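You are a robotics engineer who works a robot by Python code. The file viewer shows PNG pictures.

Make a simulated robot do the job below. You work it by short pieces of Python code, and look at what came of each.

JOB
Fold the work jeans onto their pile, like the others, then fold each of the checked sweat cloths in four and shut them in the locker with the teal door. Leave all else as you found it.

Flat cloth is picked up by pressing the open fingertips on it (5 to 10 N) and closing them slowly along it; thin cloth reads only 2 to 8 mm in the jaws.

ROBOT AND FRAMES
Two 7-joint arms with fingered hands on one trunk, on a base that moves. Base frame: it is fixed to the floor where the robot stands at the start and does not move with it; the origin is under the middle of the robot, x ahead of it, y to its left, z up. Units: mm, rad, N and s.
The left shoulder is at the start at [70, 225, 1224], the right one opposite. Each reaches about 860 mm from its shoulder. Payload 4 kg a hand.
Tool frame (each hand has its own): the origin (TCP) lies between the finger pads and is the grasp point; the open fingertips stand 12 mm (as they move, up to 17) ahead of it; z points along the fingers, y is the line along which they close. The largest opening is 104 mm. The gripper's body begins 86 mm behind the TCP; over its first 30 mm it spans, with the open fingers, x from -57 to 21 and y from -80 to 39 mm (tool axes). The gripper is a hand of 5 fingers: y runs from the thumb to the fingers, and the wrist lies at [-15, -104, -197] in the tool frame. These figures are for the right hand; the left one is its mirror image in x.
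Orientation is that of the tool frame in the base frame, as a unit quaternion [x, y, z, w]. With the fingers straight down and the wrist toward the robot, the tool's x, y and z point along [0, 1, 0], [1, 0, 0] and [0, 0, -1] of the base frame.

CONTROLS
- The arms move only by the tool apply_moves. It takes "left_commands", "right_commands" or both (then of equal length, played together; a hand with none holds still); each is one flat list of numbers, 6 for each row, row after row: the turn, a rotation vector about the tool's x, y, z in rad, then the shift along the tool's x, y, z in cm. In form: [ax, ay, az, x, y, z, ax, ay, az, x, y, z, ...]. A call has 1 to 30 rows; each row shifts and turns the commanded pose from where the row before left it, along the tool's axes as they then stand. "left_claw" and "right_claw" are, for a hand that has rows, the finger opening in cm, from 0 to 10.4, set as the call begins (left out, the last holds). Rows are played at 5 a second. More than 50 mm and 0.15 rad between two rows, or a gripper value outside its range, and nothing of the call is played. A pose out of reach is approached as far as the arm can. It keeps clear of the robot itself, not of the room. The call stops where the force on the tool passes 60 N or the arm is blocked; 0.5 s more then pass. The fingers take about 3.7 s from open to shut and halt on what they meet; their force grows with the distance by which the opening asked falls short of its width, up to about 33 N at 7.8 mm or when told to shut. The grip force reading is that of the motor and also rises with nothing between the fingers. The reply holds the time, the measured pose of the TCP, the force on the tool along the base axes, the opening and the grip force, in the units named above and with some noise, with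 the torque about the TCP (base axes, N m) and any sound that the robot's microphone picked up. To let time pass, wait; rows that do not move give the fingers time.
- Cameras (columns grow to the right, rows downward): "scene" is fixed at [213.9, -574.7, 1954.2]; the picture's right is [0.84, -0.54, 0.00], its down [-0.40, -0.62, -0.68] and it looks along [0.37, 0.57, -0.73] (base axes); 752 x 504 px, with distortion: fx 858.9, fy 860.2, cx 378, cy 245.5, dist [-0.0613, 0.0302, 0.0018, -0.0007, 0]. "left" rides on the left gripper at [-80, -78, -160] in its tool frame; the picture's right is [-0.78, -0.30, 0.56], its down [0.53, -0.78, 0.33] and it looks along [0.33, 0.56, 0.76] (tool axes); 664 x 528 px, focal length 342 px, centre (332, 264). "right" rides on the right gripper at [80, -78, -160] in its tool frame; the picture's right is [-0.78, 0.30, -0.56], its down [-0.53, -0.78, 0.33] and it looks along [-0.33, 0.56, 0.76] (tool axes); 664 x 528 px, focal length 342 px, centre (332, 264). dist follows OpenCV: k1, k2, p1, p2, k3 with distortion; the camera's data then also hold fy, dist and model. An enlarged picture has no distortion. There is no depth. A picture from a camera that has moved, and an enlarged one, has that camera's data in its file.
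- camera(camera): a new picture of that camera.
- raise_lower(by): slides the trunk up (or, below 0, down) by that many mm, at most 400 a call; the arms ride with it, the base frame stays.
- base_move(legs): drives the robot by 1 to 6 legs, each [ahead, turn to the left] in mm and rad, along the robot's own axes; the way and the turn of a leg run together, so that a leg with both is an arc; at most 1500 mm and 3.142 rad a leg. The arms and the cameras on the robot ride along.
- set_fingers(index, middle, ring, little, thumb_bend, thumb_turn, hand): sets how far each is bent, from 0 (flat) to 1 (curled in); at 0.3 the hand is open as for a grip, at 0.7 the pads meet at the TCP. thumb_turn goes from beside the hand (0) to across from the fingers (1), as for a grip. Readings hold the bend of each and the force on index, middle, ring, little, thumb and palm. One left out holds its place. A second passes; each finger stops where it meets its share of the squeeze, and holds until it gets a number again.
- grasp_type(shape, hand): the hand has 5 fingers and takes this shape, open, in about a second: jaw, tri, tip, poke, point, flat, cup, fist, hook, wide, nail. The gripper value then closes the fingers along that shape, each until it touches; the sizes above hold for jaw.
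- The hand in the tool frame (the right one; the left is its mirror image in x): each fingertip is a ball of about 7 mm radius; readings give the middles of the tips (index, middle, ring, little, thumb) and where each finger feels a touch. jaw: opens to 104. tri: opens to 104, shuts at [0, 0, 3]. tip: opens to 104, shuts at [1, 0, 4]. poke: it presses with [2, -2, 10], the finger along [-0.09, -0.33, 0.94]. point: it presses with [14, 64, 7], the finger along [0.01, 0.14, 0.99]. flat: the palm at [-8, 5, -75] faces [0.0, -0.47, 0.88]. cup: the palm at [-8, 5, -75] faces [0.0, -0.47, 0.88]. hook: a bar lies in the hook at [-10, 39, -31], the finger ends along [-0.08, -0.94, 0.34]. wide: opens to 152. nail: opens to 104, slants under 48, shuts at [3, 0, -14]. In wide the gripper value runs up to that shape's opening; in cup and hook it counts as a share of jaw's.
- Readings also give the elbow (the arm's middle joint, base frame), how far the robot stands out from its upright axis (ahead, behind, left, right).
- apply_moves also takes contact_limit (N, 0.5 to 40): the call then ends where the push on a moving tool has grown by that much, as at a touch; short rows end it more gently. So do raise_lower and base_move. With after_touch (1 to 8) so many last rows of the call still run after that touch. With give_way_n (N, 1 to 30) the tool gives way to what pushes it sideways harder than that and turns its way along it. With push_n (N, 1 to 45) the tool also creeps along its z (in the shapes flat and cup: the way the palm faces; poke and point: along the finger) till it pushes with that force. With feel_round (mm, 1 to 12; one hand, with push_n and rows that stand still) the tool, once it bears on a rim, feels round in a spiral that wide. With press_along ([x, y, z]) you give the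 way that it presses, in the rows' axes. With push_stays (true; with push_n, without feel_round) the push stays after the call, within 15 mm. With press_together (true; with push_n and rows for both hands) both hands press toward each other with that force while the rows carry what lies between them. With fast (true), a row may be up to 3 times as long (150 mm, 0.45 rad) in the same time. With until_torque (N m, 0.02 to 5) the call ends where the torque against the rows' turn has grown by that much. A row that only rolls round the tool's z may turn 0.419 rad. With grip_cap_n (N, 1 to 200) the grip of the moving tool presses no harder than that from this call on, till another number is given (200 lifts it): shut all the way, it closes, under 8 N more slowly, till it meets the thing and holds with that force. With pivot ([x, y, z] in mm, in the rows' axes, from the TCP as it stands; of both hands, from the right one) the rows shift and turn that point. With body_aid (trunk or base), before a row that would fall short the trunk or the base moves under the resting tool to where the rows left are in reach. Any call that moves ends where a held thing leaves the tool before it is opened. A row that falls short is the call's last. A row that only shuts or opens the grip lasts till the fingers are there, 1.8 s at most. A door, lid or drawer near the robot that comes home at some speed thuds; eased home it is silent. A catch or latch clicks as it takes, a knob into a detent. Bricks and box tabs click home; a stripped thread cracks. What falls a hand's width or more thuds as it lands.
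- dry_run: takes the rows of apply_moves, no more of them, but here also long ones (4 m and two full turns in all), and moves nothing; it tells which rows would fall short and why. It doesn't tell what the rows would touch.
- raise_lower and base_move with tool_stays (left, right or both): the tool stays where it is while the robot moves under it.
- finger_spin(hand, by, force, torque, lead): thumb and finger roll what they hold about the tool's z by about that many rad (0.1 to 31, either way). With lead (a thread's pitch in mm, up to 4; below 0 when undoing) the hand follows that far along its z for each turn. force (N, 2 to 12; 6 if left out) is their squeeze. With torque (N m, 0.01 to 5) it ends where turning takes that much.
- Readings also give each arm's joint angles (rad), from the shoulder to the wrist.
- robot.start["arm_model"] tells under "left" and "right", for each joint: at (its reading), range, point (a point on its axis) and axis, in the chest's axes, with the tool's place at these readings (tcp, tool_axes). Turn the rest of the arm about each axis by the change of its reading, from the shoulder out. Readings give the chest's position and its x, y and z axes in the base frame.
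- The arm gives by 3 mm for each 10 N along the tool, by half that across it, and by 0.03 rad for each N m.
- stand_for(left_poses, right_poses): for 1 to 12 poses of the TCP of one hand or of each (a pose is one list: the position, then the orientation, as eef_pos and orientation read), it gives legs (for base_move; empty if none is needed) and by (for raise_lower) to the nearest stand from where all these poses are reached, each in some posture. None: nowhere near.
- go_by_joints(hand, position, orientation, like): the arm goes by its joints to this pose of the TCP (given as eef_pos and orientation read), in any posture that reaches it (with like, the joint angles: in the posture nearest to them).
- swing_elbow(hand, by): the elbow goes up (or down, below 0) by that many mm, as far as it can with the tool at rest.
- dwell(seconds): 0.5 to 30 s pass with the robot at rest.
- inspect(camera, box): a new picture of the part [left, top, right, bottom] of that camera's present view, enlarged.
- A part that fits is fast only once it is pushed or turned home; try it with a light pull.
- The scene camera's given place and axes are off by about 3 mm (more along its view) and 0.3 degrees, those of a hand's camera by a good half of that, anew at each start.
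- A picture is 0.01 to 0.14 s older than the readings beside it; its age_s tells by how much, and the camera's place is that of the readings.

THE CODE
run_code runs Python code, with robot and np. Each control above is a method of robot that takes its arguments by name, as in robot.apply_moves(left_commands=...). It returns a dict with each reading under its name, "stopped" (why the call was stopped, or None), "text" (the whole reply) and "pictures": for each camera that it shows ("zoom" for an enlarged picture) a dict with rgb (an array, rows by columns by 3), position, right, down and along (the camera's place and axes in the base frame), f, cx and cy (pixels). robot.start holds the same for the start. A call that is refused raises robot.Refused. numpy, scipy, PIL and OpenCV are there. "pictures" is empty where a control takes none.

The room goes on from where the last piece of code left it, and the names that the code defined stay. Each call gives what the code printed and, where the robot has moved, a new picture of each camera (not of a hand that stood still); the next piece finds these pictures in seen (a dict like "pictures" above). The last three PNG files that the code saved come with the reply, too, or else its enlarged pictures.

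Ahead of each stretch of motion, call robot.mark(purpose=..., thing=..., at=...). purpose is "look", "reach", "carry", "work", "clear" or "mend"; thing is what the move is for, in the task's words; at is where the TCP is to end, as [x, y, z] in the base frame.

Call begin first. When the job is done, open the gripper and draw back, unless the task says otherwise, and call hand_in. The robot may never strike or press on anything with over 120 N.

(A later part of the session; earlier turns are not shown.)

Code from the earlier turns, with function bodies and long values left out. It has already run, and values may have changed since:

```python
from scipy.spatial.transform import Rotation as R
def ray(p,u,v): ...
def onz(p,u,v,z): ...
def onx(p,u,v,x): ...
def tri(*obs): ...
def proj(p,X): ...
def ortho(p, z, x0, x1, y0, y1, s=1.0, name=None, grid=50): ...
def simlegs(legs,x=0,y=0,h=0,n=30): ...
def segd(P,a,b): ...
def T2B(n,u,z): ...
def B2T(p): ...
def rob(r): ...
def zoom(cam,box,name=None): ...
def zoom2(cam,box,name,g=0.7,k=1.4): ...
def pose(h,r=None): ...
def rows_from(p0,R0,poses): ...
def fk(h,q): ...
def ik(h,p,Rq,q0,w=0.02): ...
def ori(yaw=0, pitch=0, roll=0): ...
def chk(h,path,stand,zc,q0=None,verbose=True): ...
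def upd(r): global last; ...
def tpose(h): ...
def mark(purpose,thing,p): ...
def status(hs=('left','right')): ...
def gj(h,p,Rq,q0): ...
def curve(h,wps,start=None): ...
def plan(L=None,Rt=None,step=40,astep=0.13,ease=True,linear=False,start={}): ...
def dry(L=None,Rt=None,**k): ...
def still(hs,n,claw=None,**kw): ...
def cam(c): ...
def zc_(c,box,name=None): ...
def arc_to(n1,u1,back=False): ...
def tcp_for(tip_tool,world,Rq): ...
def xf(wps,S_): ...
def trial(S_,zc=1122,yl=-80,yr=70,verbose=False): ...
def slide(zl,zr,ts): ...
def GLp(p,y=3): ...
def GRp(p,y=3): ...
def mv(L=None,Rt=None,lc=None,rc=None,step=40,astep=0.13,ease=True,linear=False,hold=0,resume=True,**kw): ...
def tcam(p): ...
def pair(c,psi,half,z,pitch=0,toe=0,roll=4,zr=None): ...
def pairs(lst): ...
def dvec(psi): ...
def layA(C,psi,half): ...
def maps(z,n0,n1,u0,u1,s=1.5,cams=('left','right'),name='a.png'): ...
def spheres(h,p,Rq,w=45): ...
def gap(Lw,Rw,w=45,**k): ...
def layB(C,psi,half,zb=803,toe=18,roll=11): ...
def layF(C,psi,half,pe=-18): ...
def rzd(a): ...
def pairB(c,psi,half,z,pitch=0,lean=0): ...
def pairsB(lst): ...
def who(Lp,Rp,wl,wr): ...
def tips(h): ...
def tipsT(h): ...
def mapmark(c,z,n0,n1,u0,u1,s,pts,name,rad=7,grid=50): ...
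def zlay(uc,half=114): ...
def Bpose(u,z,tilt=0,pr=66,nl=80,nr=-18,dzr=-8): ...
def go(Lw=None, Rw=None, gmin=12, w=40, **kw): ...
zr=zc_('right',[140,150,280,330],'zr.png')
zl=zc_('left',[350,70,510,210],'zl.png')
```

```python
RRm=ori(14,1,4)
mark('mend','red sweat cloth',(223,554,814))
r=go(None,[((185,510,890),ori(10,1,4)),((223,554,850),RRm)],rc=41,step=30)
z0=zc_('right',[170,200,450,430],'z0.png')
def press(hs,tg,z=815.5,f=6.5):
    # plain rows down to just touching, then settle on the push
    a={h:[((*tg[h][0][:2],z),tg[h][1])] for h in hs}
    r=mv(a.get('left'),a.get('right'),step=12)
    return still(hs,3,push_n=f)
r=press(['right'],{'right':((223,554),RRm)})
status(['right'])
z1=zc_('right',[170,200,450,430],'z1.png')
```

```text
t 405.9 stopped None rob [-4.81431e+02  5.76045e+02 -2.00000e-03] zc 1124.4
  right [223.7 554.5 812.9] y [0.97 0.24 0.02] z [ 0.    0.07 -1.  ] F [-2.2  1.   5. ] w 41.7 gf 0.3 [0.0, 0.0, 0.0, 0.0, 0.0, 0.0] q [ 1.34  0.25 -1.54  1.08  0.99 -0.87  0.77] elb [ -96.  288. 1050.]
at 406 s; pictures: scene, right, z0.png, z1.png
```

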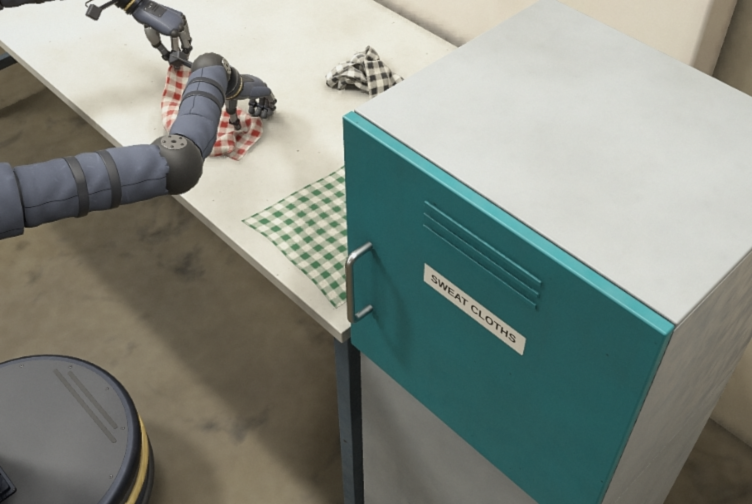

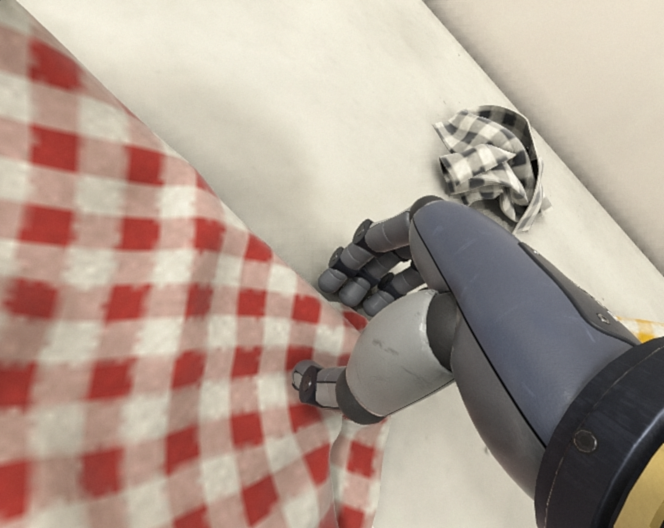

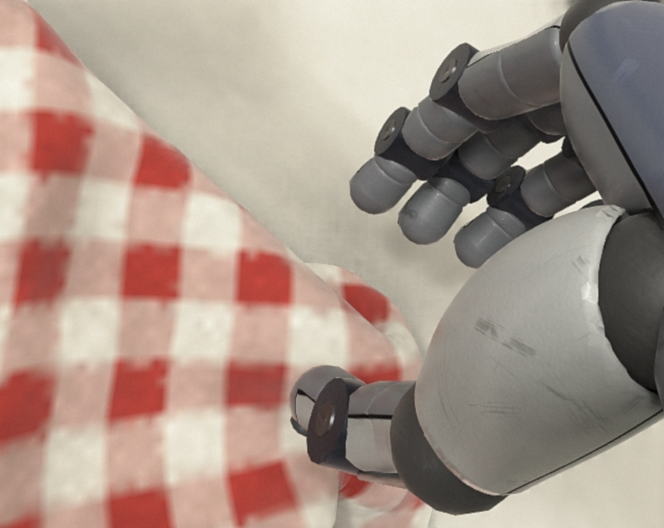

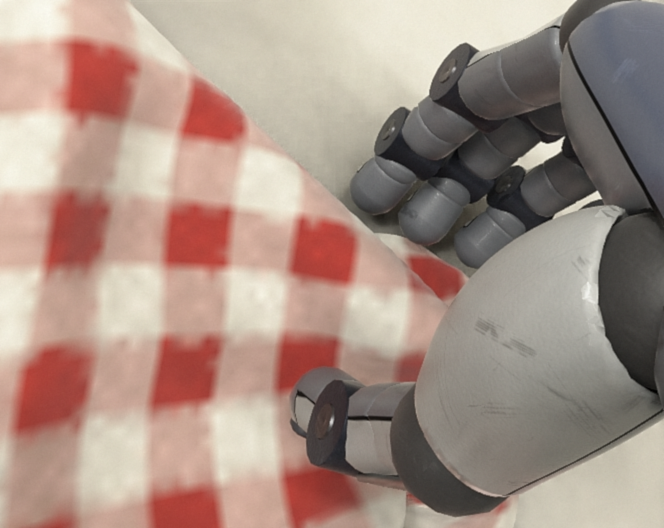

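```python
mark('mend','red sweat cloth',(223,554,813))
r=still(['right'],9,claw=0,push_n=6.5)
status(['right'])
def LR(c,psi,half,z,yl,yr,pitch=0,roll=5):
    c=np.array(c,float);l=dvec(psi+90);G=rzd(psi)*R.from_euler('y',-pitch,degrees=True)
    return ((*(c+half*l),z),G*ori(yl,0,-roll)),((*(c-half*l),z),G*ori(yr,0,roll))
def LRs(lst):
    a=[LR(*x) for x in lst];return [x[0] for x in a],[x[1] for x in a]
Lw,Rw=LRs([((185,650),0,108,925,-58,10,4),((90,675),-18,120,1040,-45,10,4),((-10,690),-27,121,1075,-40,10,4)])
r=go(Lw,Rw,step=32,w=0)
status()
zs=zc_('scene',[0,0,260,200],'zs.png')
```

```text
t 410.1 stopped None rob [-4.81431e+02  5.76045e+02 -2.00000e-03] zc 1124.3
  right [223.3 555.  813. ] y [0.97 0.25 0.02] z [ 0.    0.08 -1.  ] F [-0.   1.9  5.5] w 0.0 gf 33.1 [0.0, 0.0, 0.1, 0.0, 0.0, 0.0] q [ 1.34  0.26 -1.54  1.08  0.99 -0.87  0.78] elb [ -96.  287. 1049.]
t 413.6 stopped None rob [-4.81431e+02  5.76045e+02 -2.00000e-03] zc 1124.7
  left [  43.9  795.7 1075.3] y [ 0.39 -0.92  0.05] z [-0.02 -0.06 -1.  ] F [-1.9 -4.2  1.2] w 0.0 gf 32.7 [0.0, 0.0, 0.1, 0.0, 0.0, 0.1] q [ 1.64  1.01 -1.23  1.64  2.   -1.36 -0.46] elb [-218. 1069. 1145.]
  right [ -63.8  583.2 1071.1] y [ 0.95 -0.29  0.07] z [ 0.09  0.05 -0.99] F [ 3.  6. -1.] w 0.0 gf 32.9 [0.1, 0.0, 0.0, 0.0, 0.0, 0.0] q [ 2.12  0.26 -1.58  2.1   1.44 -1.74  2.11] elb [-134.  286. 1293.]
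at 414 s; pictures: scene, right, left, zs.png
```

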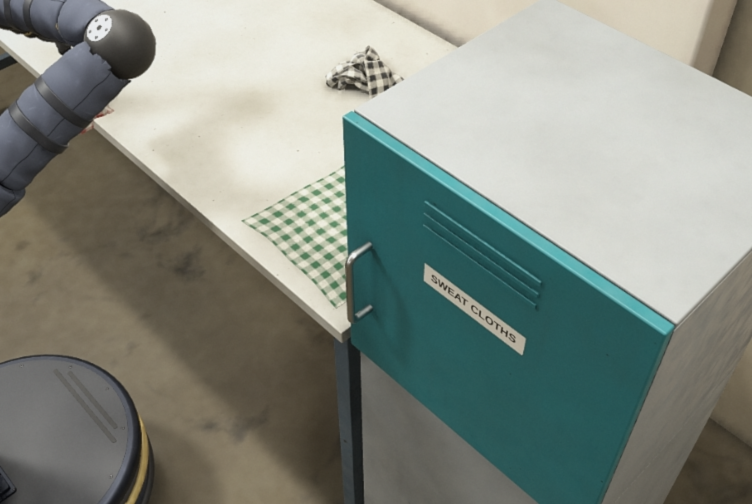

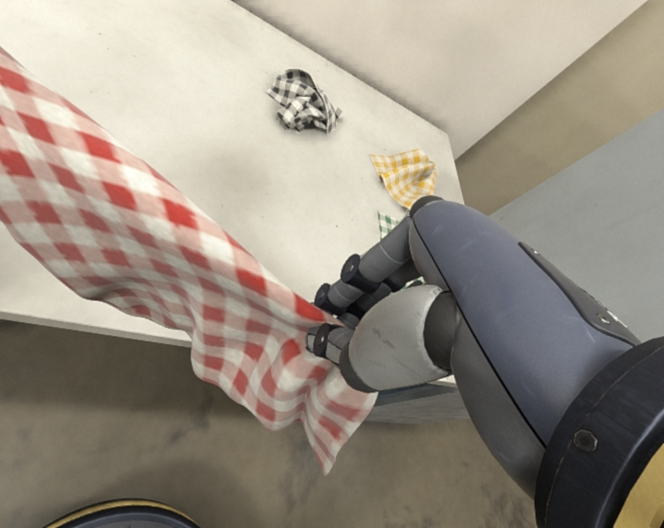

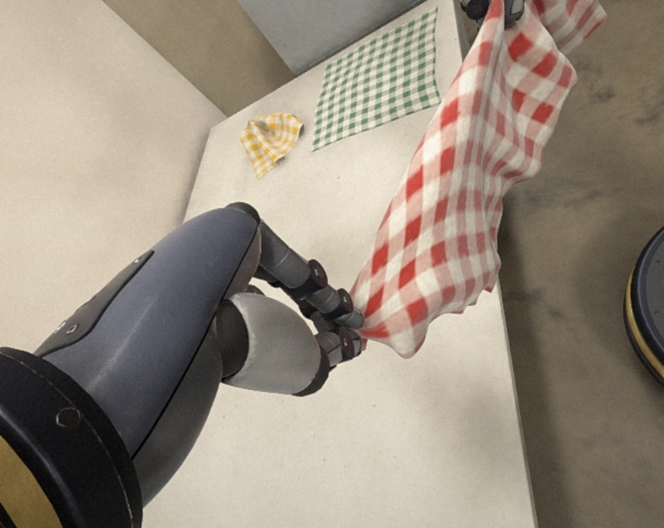

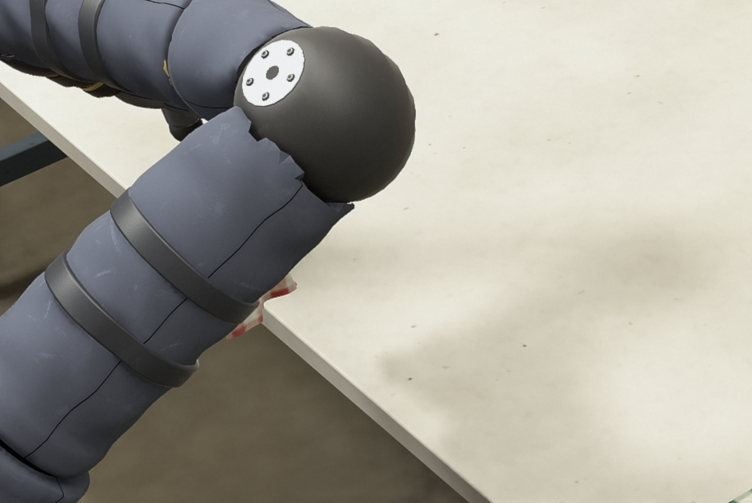

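```python
zl=zc_('left',[320,170,560,390],'zl.png');zr=zc_('right',[0,130,300,400],'zr.png');zr2=zc_('right',[240,270,420,480],'zr2.png')
status()
```

```text
t 413.6 stopped None rob [-4.81431e+02  5.76045e+02 -2.00000e-03] zc 1124.7
  left [  43.9  795.7 1075.3] y [ 0.39 -0.92  0.05] z [-0.02 -0.06 -1.  ] F [-1.9 -4.2  1.2] w 0.0 gf 32.7 [0.0, 0.0, 0.1, 0.0, 0.0, 0.1] q [ 1.64  1.01 -1.23  1.64  2.   -1.36 -0.46] elb [-218. 1069. 1145.]
  right [ -63.8  583.2 1071.1] y [ 0.95 -0.29  0.07] z [ 0.09  0.05 -0.99] F [ 3.  6. -1.] w 0.0 gf 32.9 [0.1, 0.0, 0.0, 0.0, 0.0, 0.0] q [ 2.12  0.26 -1.58  2.1   1.44 -1.74  2.11] elb [-134.  286. 1293.]
at 416 s; pictures: zl.png, zr.png, zr2.png
```

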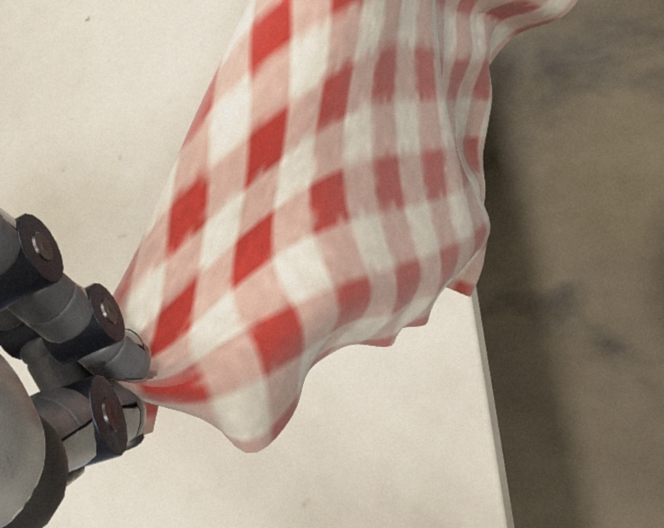

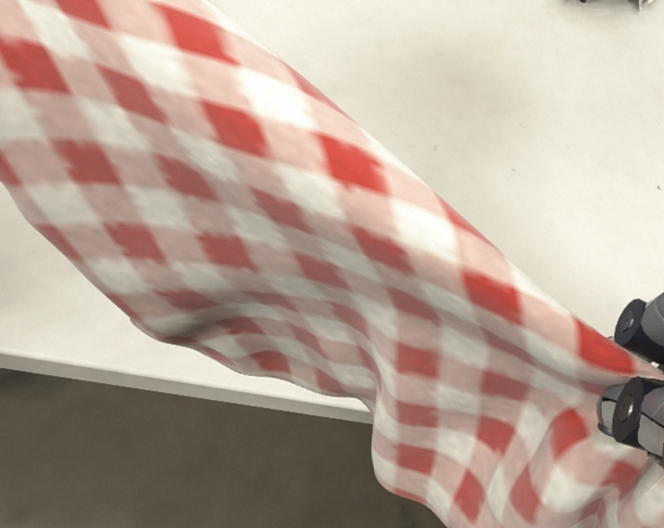

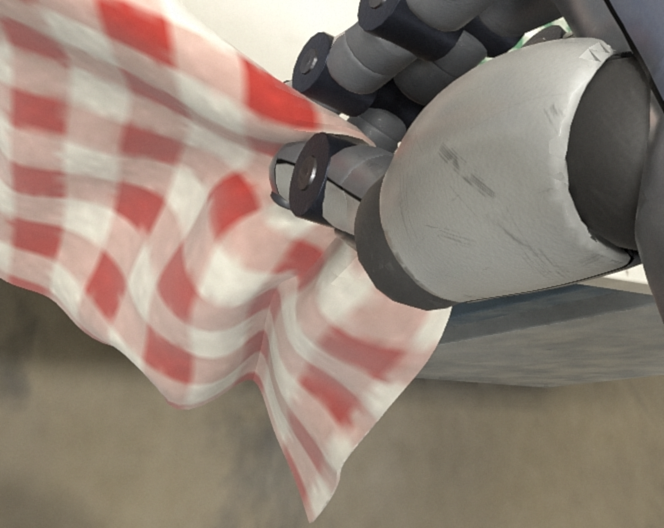

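```python
Lw,Rw=LRs([((30,680),-27,119,1030,-48,10,2),((85,660),-27,119,950,-52,10,0),((140,642),-27,119,880,-55,10,-4),((180,630),-27,119,838,-55,10,-4)])
mark('mend','red sweat cloth',Rw[-1][0])
r=go(Lw,Rw,step=26,w=0)
status()
maps(806,-50,300,470,820,1.9,('left','right'),'a.png')
zs=zc_('scene',[80,30,280,180],'zs.png')
```

```text
Traceback (most recent call last):
  File "code141", line 3, in <module>
    r=go(Lw,Rw,step=26,w=0)
  File "code131", line 12, in go
    raise RuntimeError('not moved: gap %s; %s'%(g,[l for l in d['text'].split('\n') if 'fingertips' not in l]))
RuntimeError: not moved: gap 150; ['left hand would fall short: row 11, 12, 13 (row 11: joint 4 at its end (1 is at the shoulder); short by 15.0 mm and 0.0 rad; no clear posture reaches the last pose from here; it does with the base 100.0 mm ahead and 0.0 to the left; it does with the tool turned by [0.175, -0.489, -0.017] rad about the base axes; with body_aid the robot looks for a place from which the rows are in reach)']
at 416 s; pictures: scene
```

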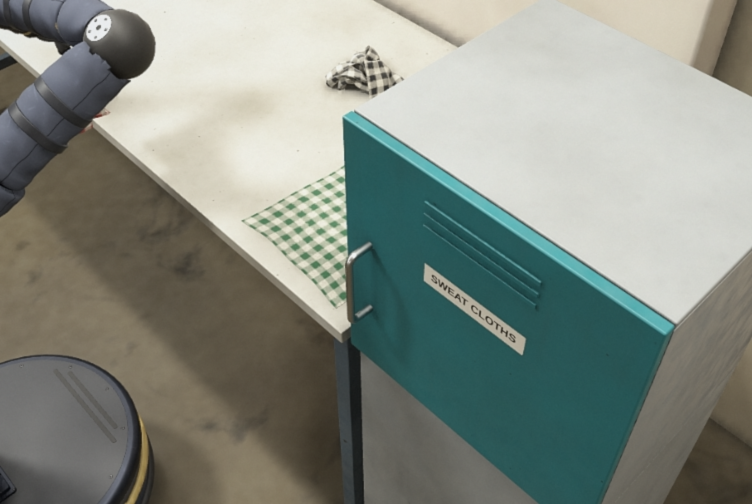

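```python
Lw,Rw=LRs([((30,680),-27,119,1030,-42,10,2),((85,660),-27,119,950,-42,10,0),((135,642),-27,119,880,-42,10,-2),((172,630),-27,119,838,-42,10,-2)])
for i,(ro) in enumerate((0,4,8,10)): Lw[i]=(Lw[i][0],ori(-69,4,ro))
mark('mend','red sweat cloth',Rw[-1][0])
r=go(Lw,Rw,step=26,w=0)
status()
maps(806,-50,300,470,820,1.9,('left','right'),'a.png')
zs=zc_('scene',[80,30,280,180],'zs.png')
```

```text
t 419.2 stopped None rob [-4.81431e+02  5.76045e+02 -2.00000e-03] zc 1124.0
  left [226.1 735.2 838.5] y [ 0.36 -0.93  0.07] z [ 0.18 -0.01 -0.98] F [-1.8 -4.3  1.6] w 0.0 gf 33.4 [0.0, 0.0, 0.0, 0.0, 0.0, 0.0] q [ 1.3   0.52 -1.34  0.96  1.8  -0.92 -1.  ] elb [-123.  949. 1050.]
  right [116.4 525.4 837.8] y [ 0.95 -0.3  -0.04] z [-0.01  0.1  -1.  ] F [0.3 5.3 0.4] w 0.0 gf 33.5 [0.0, 0.0, 0.0, 0.0, 0.0, 0.0] q [ 1.64  0.36 -1.93  1.64  0.96 -1.22  1.82] elb [ -97.  251. 1139.]
at 419 s; pictures: scene, right, left, a.png, zs.png
```

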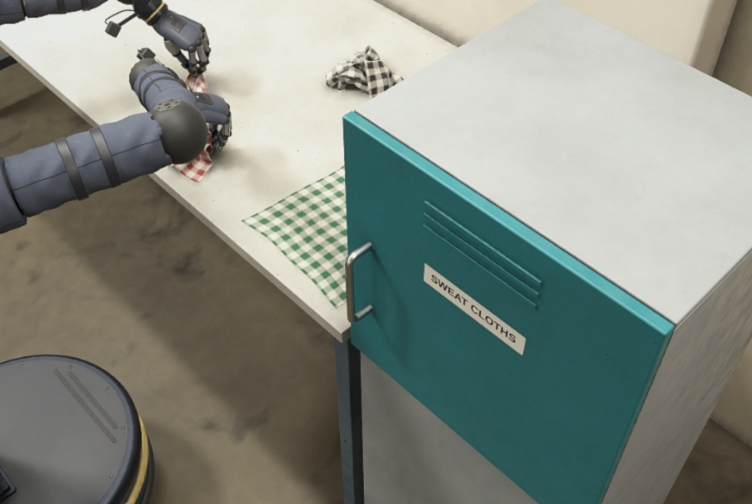

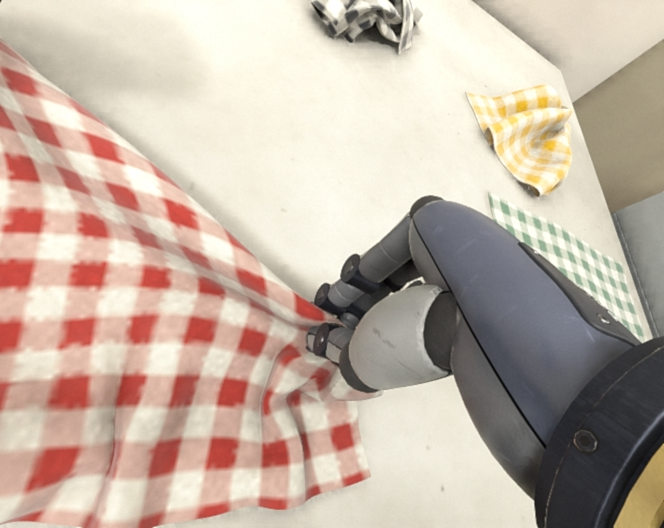

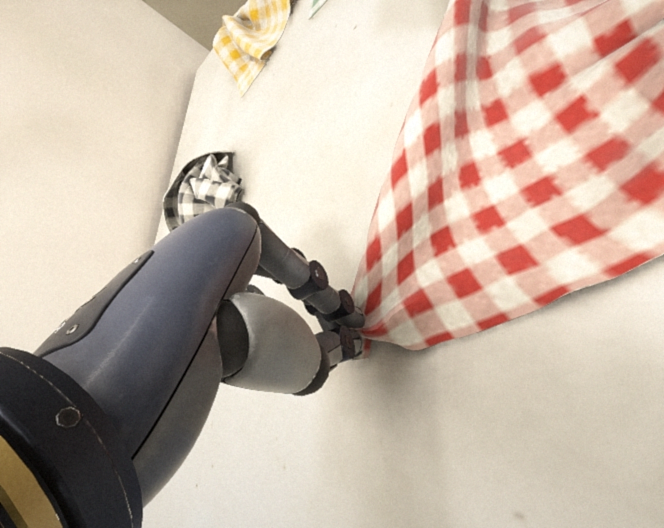

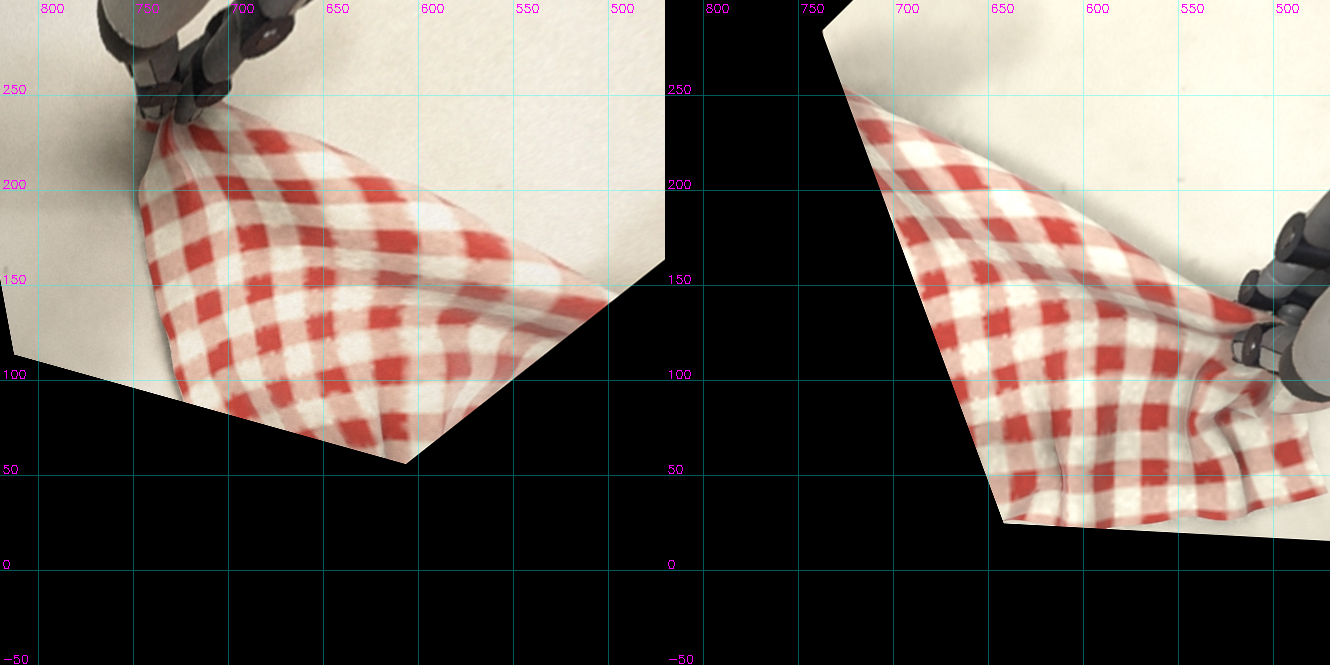

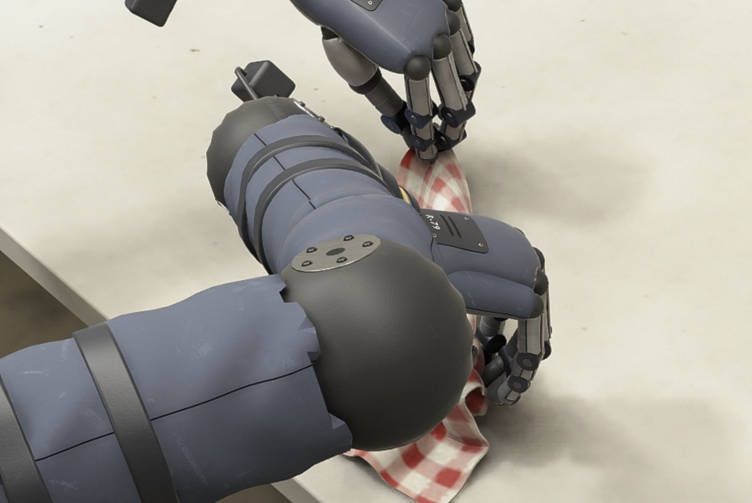

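```python
pl,Rl=tpose('left')
mark('mend','red sweat cloth',(129,711,813))
r=mv([((229,738,832),Rl)],lc=26,step=2.5,hold=2)
RLm=ori(6,1,-4)
r=go([((222,740,862),ori(-55,3,6)),((170,725,872),ori(-20,2,0)),((129,711,845),RLm)],None,lc=42,step=25,astep=0.14)
im=mapmark('left',805,50,230,620,780,4,list(tipsT('left')[[0,1,2,4]]),'a.png',grid=20)
status()
```

```text
Traceback (most recent call last):
  File "code143", line 5, in <module>
    r=go([((222,740,862),ori(-55,3,6)),((170,725,872),ori(-20,2,0)),((129,711,845),RLm)],None,lc=42,step=25,astep=0.14)
  File "code131", line 12, in go
    raise RuntimeError('not moved: gap %s; %s'%(g,[l for l in d['text'].split('\n') if 'fingertips' not in l]))
RuntimeError: not moved: gap -21; ['every row is in reach']
at 422 s; pictures: scene, left
```

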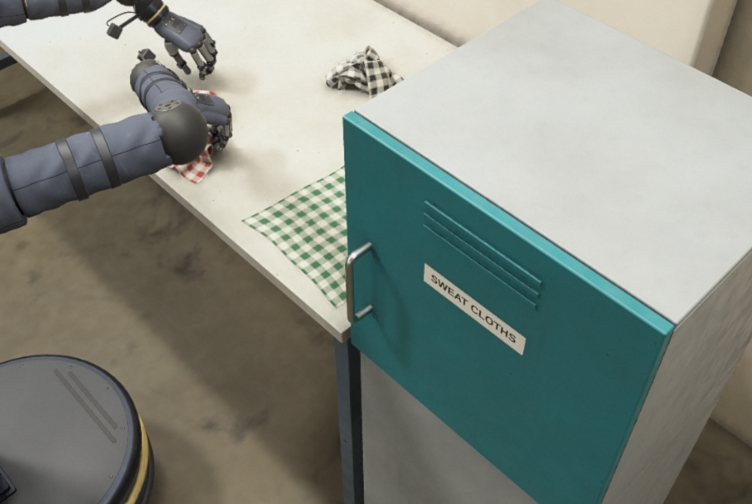

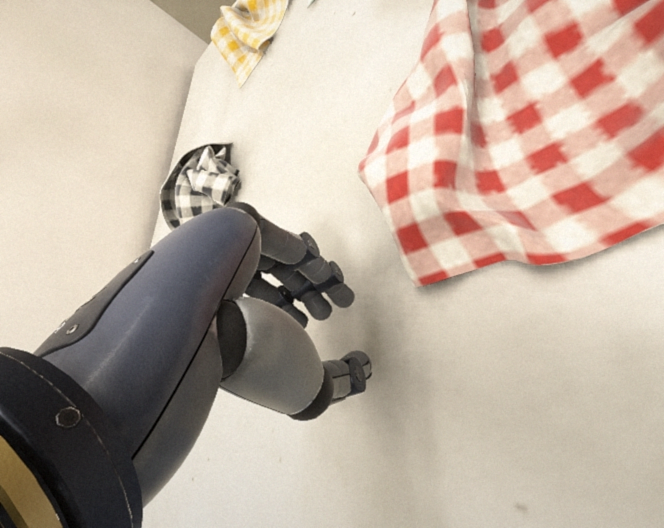

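```python
maps(806,-30,280,480,790,2.1,('left','right'),'a.png')
```

```text
at 422 s; pictures: a.png
```

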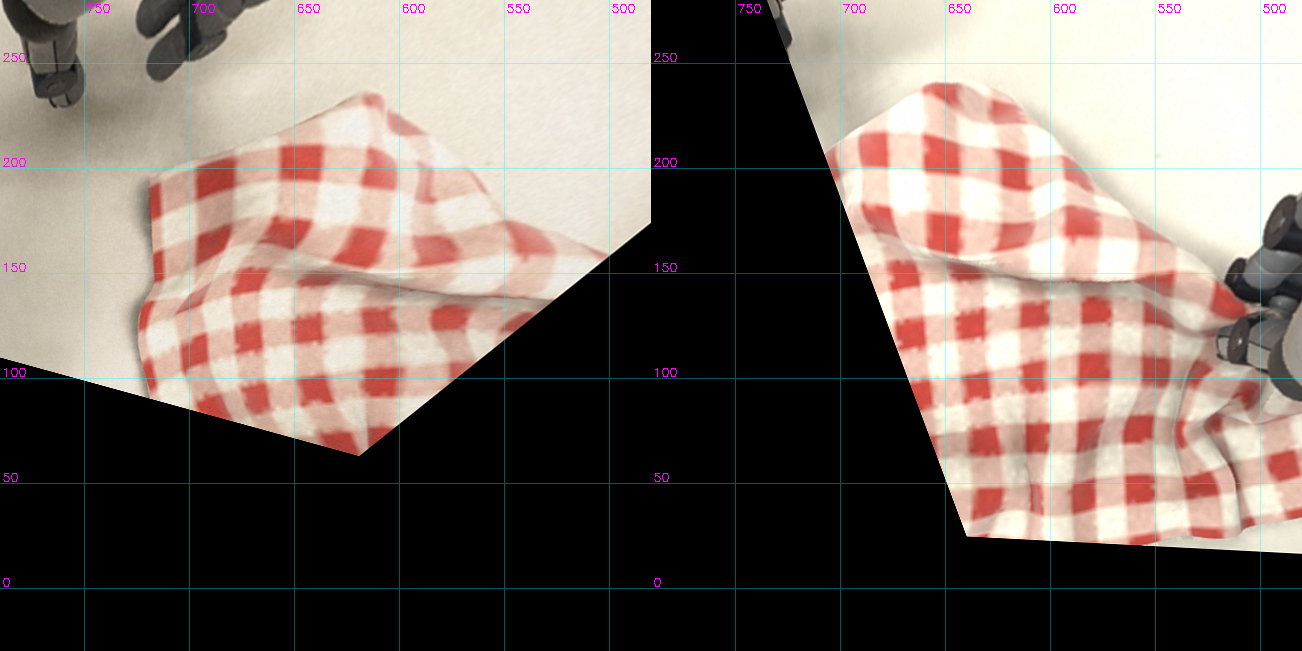

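```python
pr,Rr_=tpose('right')
Lw=[((215,742,868),ori(-52,3,6)),((160,735,882),ori(-22,2,0)),((122,722,878),ori(-4,1,-5))]
Rw=[(pr,ori(-8,-1,6)),(pr,ori(5,0,6)),(pr,ori(14,0,7))]
mark('mend','red sweat cloth',Lw[-1][0])
r=go(Lw,Rw,lc=40,step=25,astep=0.14)
im=mapmark('left',805,10,230,600,780,3.5,list(tipsT('left')[[0,1,2,4]]),'a.png',grid=20)
zl=zc_('left',[300,230,560,480],'zl.png')
status()
```

```text
t 424.4 stopped None rob [-4.81431e+02  5.76045e+02 -2.00000e-03] zc 1123.9
  left [121.8 722.3 878.2] y [ 1.   -0.07  0.02] z [ 0.01 -0.09 -1.  ] F [ 0.4 -1.2  0.5] w 39.0 gf 0.1 [0.0, 0.0, 0.0, 0.0, 0.1, 0.0] q [ 1.42  0.77 -1.53  1.8   0.9  -1.11  1.13] elb [-161. 1016. 1087.]
  right [116.2 523.5 836.1] y [0.97 0.24 0.  ] z [-0.03  0.12 -0.99] F [-1.   0.6 -1.5] w 0.0 gf 32.8 [0.1, 0.0, 0.0, 0.0, 0.0, 0.0] q [ 1.65  0.51 -1.96  1.67  0.99 -0.78  1.28] elb [-115.  205. 1139.]
at 424 s; pictures: scene, right, left, a.png, zl.png
```

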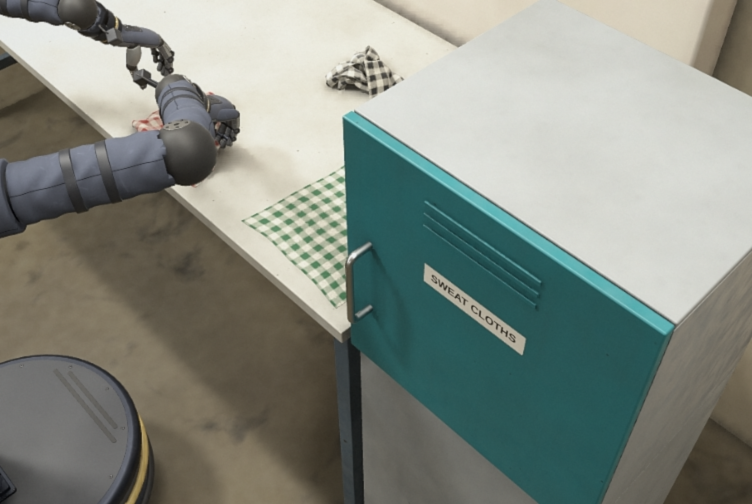

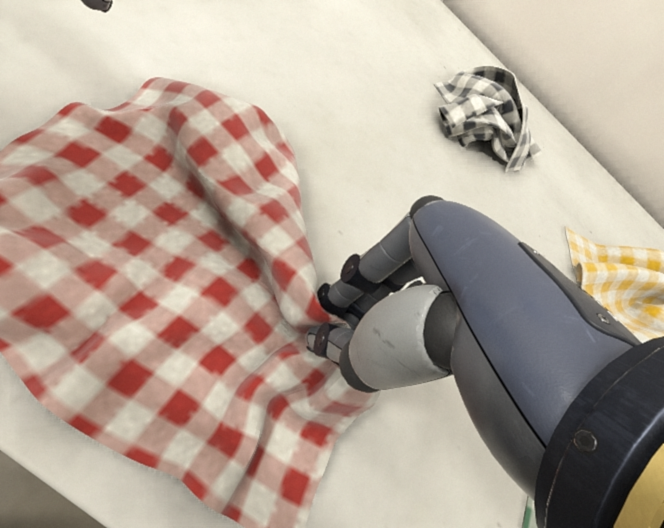

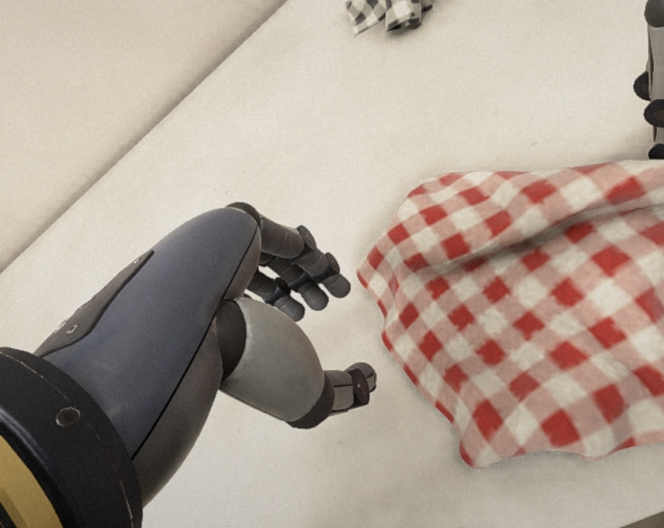

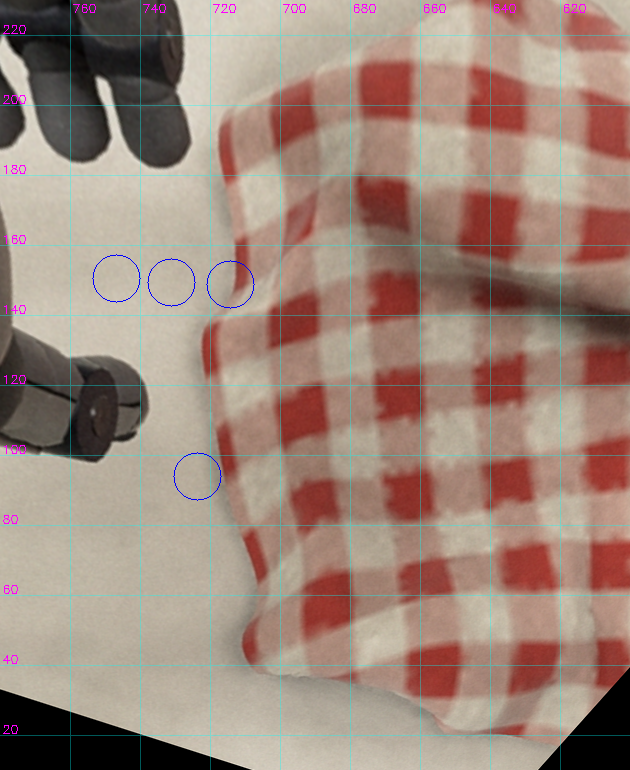

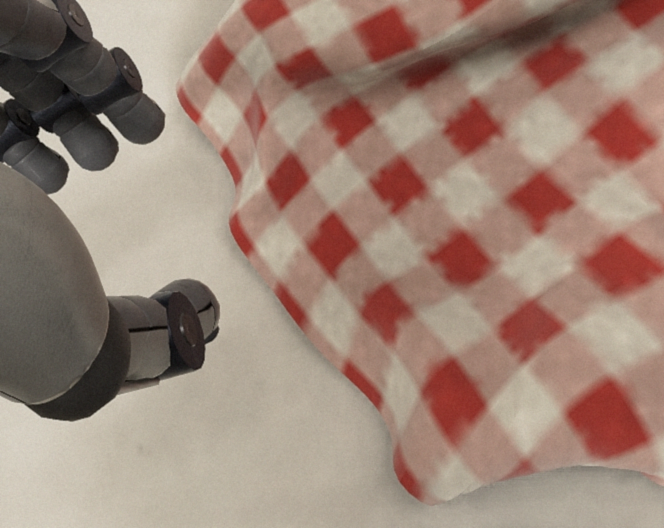

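```python
RLm=ori(-4,1,-5)
mark('mend','red sweat cloth',(128,699,813))
r=go([((128,700,838),RLm)],None,step=20)
r=press(['left'],{'left':((128,699),RLm)})
z1=zc_('left',[230,230,480,440],'z1.png')
r=still(['left'],9,claw=0,push_n=6.5)
status()
z2=zc_('left',[230,230,480,440],'z2.png')
```

```text
t 431.2 stopped None rob [-4.81431e+02  5.76045e+02 -2.00000e-03] zc 1124.0
  left [127.4 697.3 813.7] y [ 1.   -0.07  0.02] z [ 0.01 -0.09 -1.  ] F [ 0.4 -4.3  6.4] w 0.0 gf 32.9 [0.0, 0.0, 0.0, 0.0, 0.0, 0.1] q [ 1.31  0.68 -1.58  1.7   0.77 -1.03  1.2 ] elb [-149.  993. 1055.]
  right [115.9 523.8 836.7] y [0.97 0.24 0.  ] z [-0.03  0.12 -0.99] F [-1.   0.5 -1.6] w 0.0 gf 32.9 [0.0, 0.0, 0.0, 0.1, 0.1, 0.0] q [ 1.65  0.51 -1.96  1.67  0.99 -0.78  1.28] elb [-115.  205. 1139.]
at 431 s; pictures: scene, left, z1.png, z2.png
```

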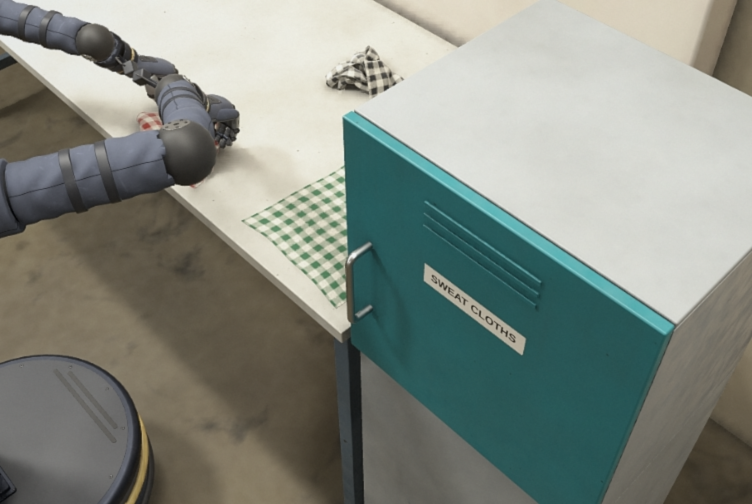

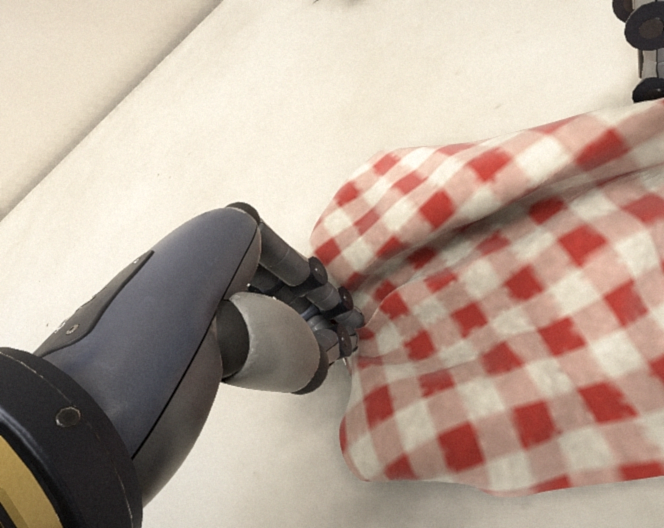

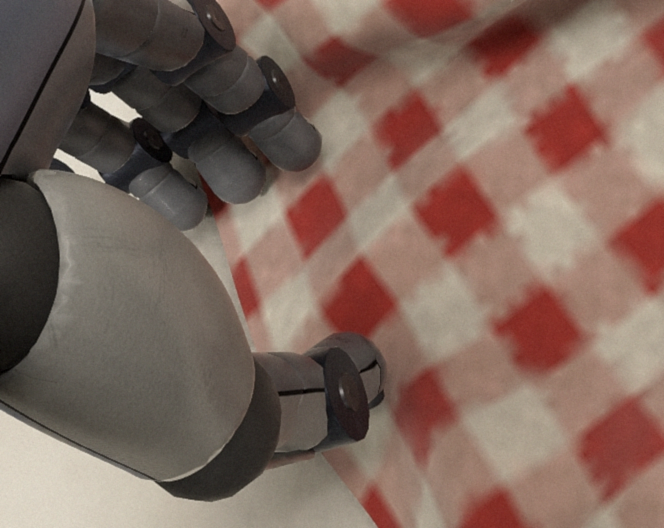

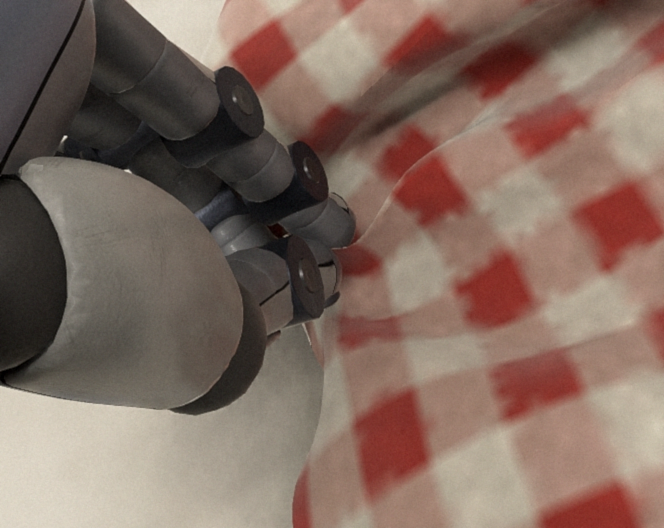

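```python
Lw,Rw=pairs([((112,605),-2,92,880,1,10,6),((55,575),0,97,965,2,10,6),((-45,545),0,98,960,2,10,6)])
mark('work','red sweat cloth',Rw[-1][0])
r=go(Lw,Rw,step=26,w=0)
status()
zs=zc_('scene',[60,60,260,220],'zs.png')
```

```text
t 434.3 stopped None rob [-4.81431e+02  5.76045e+02 -2.00000e-03] zc 1124.4
  left [-45.6 642.7 956.6] y [ 0.98 -0.17  0.03] z [ 0.01 -0.11 -0.99] F [ 0.5 -3.5  0.6] w 0.0 gf 32.9 [0.1, 0.0, 0.0, 0.0, 0.0, 0.0] q [ 1.57  0.74 -1.48  2.36  0.97 -1.46  1.5 ] elb [-151. 1007. 1127.]
  right [-45.9 448.4 960. ] y [0.99 0.17 0.04] z [ 0.02  0.11 -0.99] F [-0.4  4.8 -1.2] w 0.0 gf 33.2 [0.0, 0.0, 0.0, 0.0, 0.0, 0.1] q [ 1.99  0.94 -1.92  2.41  1.05 -1.14  1.49] elb [-217.   96. 1204.]
at 435 s; pictures: scene, right, left, zs.png
```

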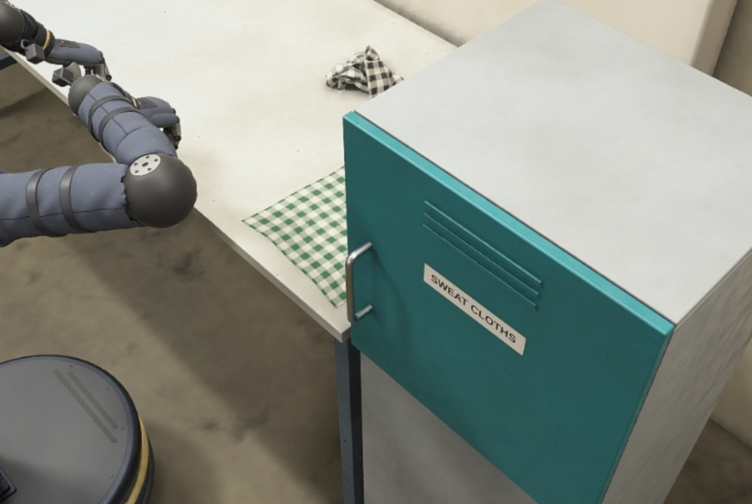

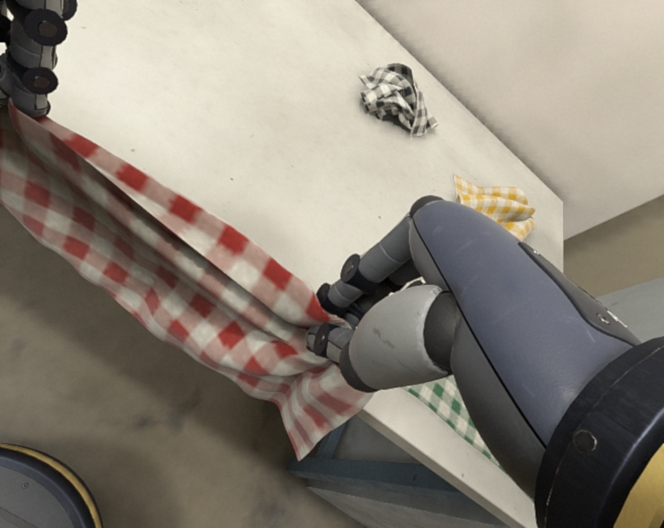

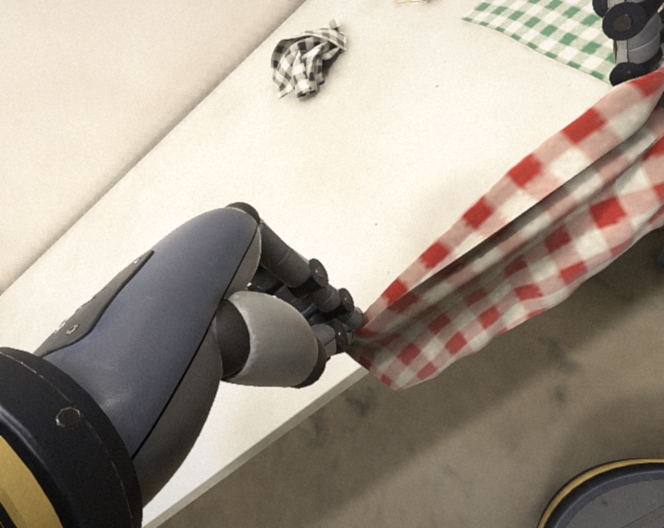

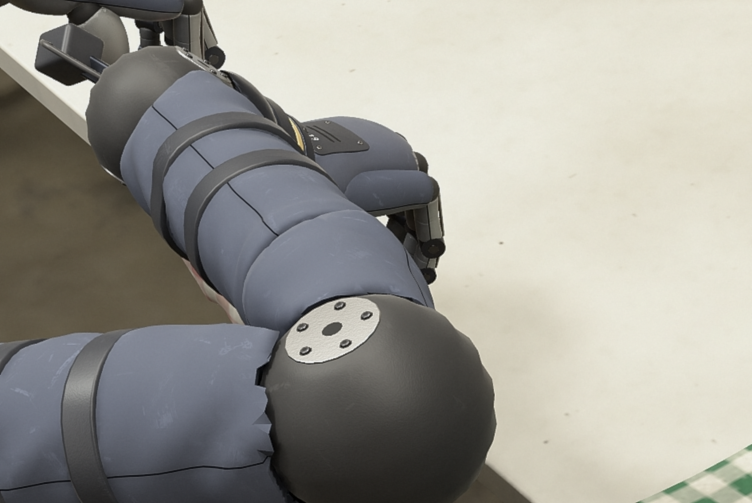

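```python
Lw,Rw=pairs([((-45,545),0,93.5,925,1,10,6)])
r=go(Lw,Rw,step=12,w=0)
status()
zl=zc_('left',[310,250,510,410],'zl.png');zr=zc_('right',[200,280,420,480],'zr.png');zr2=zc_('right',[0,80,240,330],'zr2.png')
```

```text
t 436.7 stopped None rob [-4.81431e+02  5.76045e+02 -2.00000e-03] zc 1124.4
  left [-44.4 639.  924.2] y [ 0.98 -0.17  0.02] z [ 0.   -0.11 -0.99] F [ 0.7 -1.5  0. ] w 0.0 gf 33.0 [0.0, 0.0, 0.0, 0.1, 0.0, 0.0] q [ 1.5   0.72 -1.53  2.34  0.87 -1.44  1.52] elb [-148. 1003. 1107.]
  right [-44.  451.4 924.7] y [0.98 0.18 0.02] z [-0.    0.1  -0.99] F [-0.4  1.2 -0.2] w 0.0 gf 33.1 [0.0, 0.1, 0.1, 0.0, 0.0, 0.0] q [ 1.89  0.91 -1.95  2.4   0.95 -1.12  1.52] elb [-205.  101. 1186.]
at 438 s; pictures: scene, right, left, zl.png, zr.png, zr2.png
```

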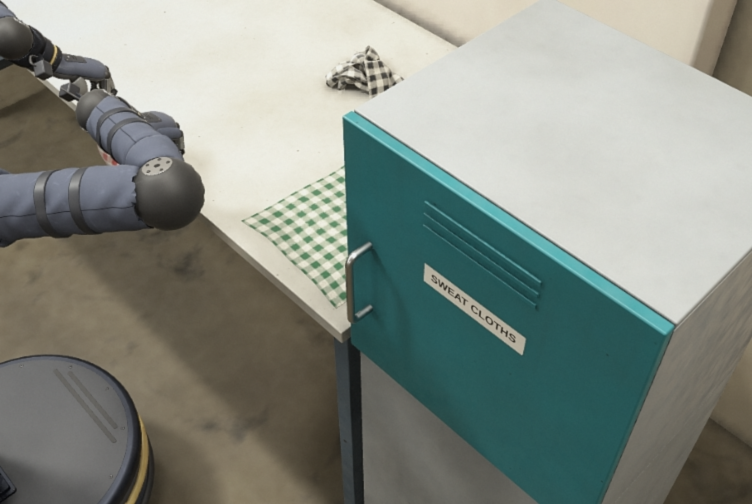

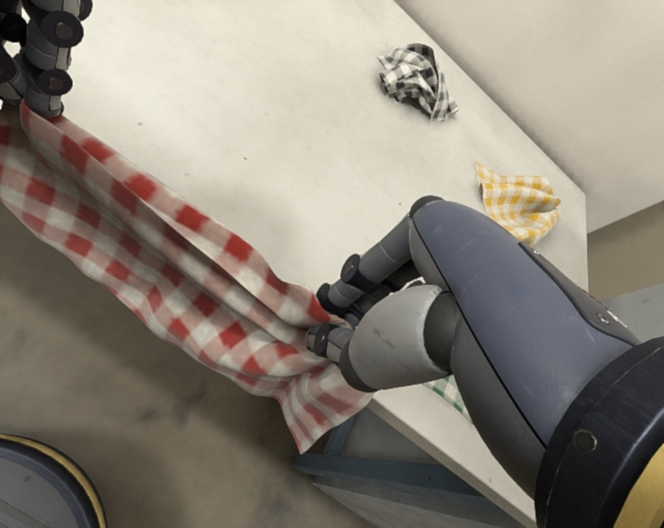

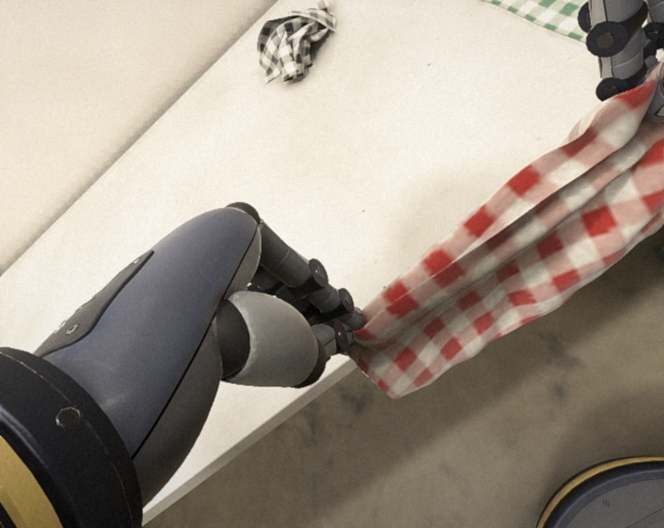

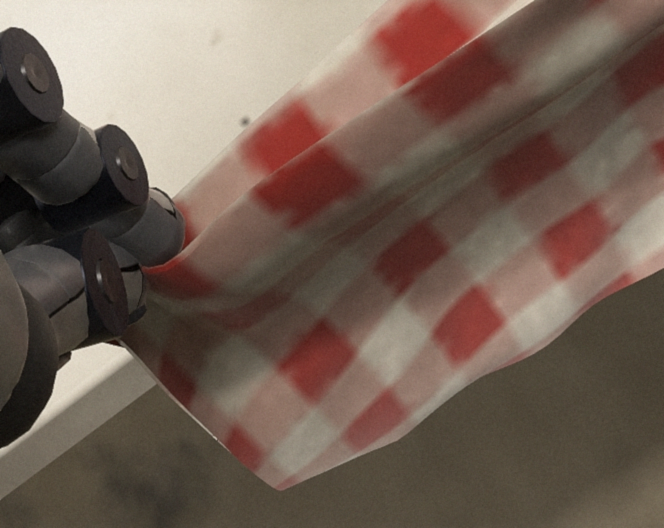

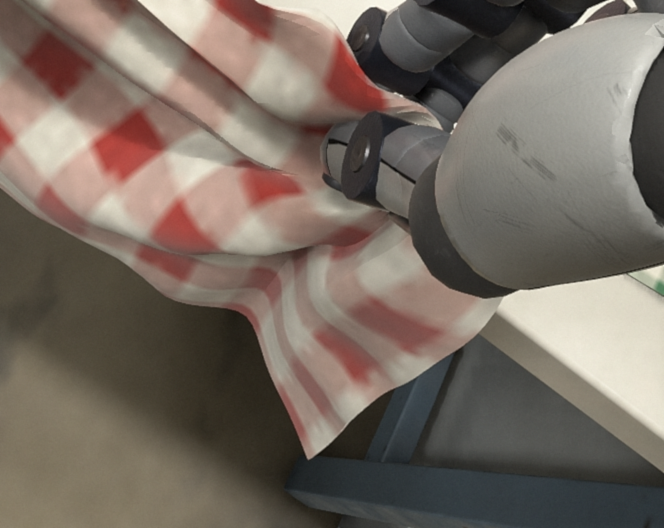

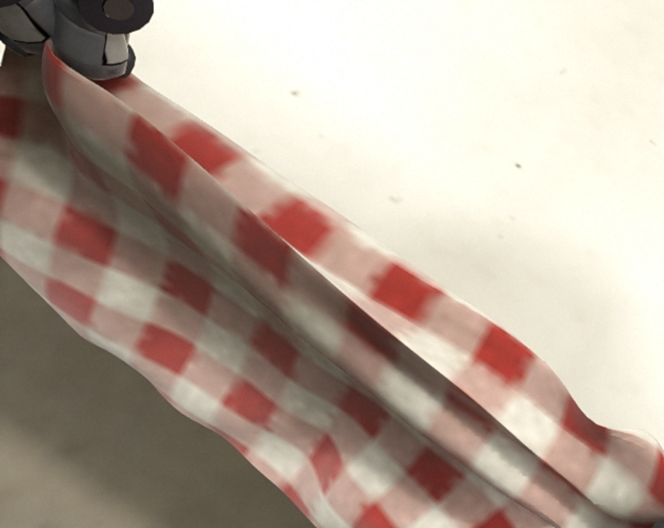

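```python
for a,b in [((315,358),(82,235)),((375,420),(72,303)),((465,322),(165,348)),((575,240),(248,400)),((405,258),(185,288)),((525,165),(272,348)),((300,185),(160,155)),((455,75),(263,245)),((285,138),(205,148)),((420,35),(295,225))]:
    print(a,tri((zl,*a),(zr2,*b)))
zs=zc_('scene',[70,110,150,180],'zs.png')
```

```text
(315, 358) (array([-59.5, 627.4, 868.4]), [1.0, 1.0])
(375, 420) (array([-67.5, 628.9, 837.5]), [1.1, 1.1])
(465, 322) (array([-62.9, 600.7, 840.8]), [0.9, 0.9])
(575, 240) (array([-61.8, 572.3, 841.8]), [1.6, 1.6])
(405, 258) (array([-52.8, 601.4, 864.9]), [1.0, 1.0])
(525, 165) (array([-52.7, 571.8, 867.4]), [1.1, 1.1])
(300, 185) (array([-51.3, 605.4, 918.8]), [1.7, 1.7])
(455, 75) (array([-53.1, 575. , 919.2]), [1.1, 1.1])
(285, 138) (array([-41.6, 602.9, 916.9]), [1.8, 1.8])
(420, 35) (array([-43.4, 574.7, 918.8]), [1.2, 1.2])
at 438 s; pictures: zs.png
```

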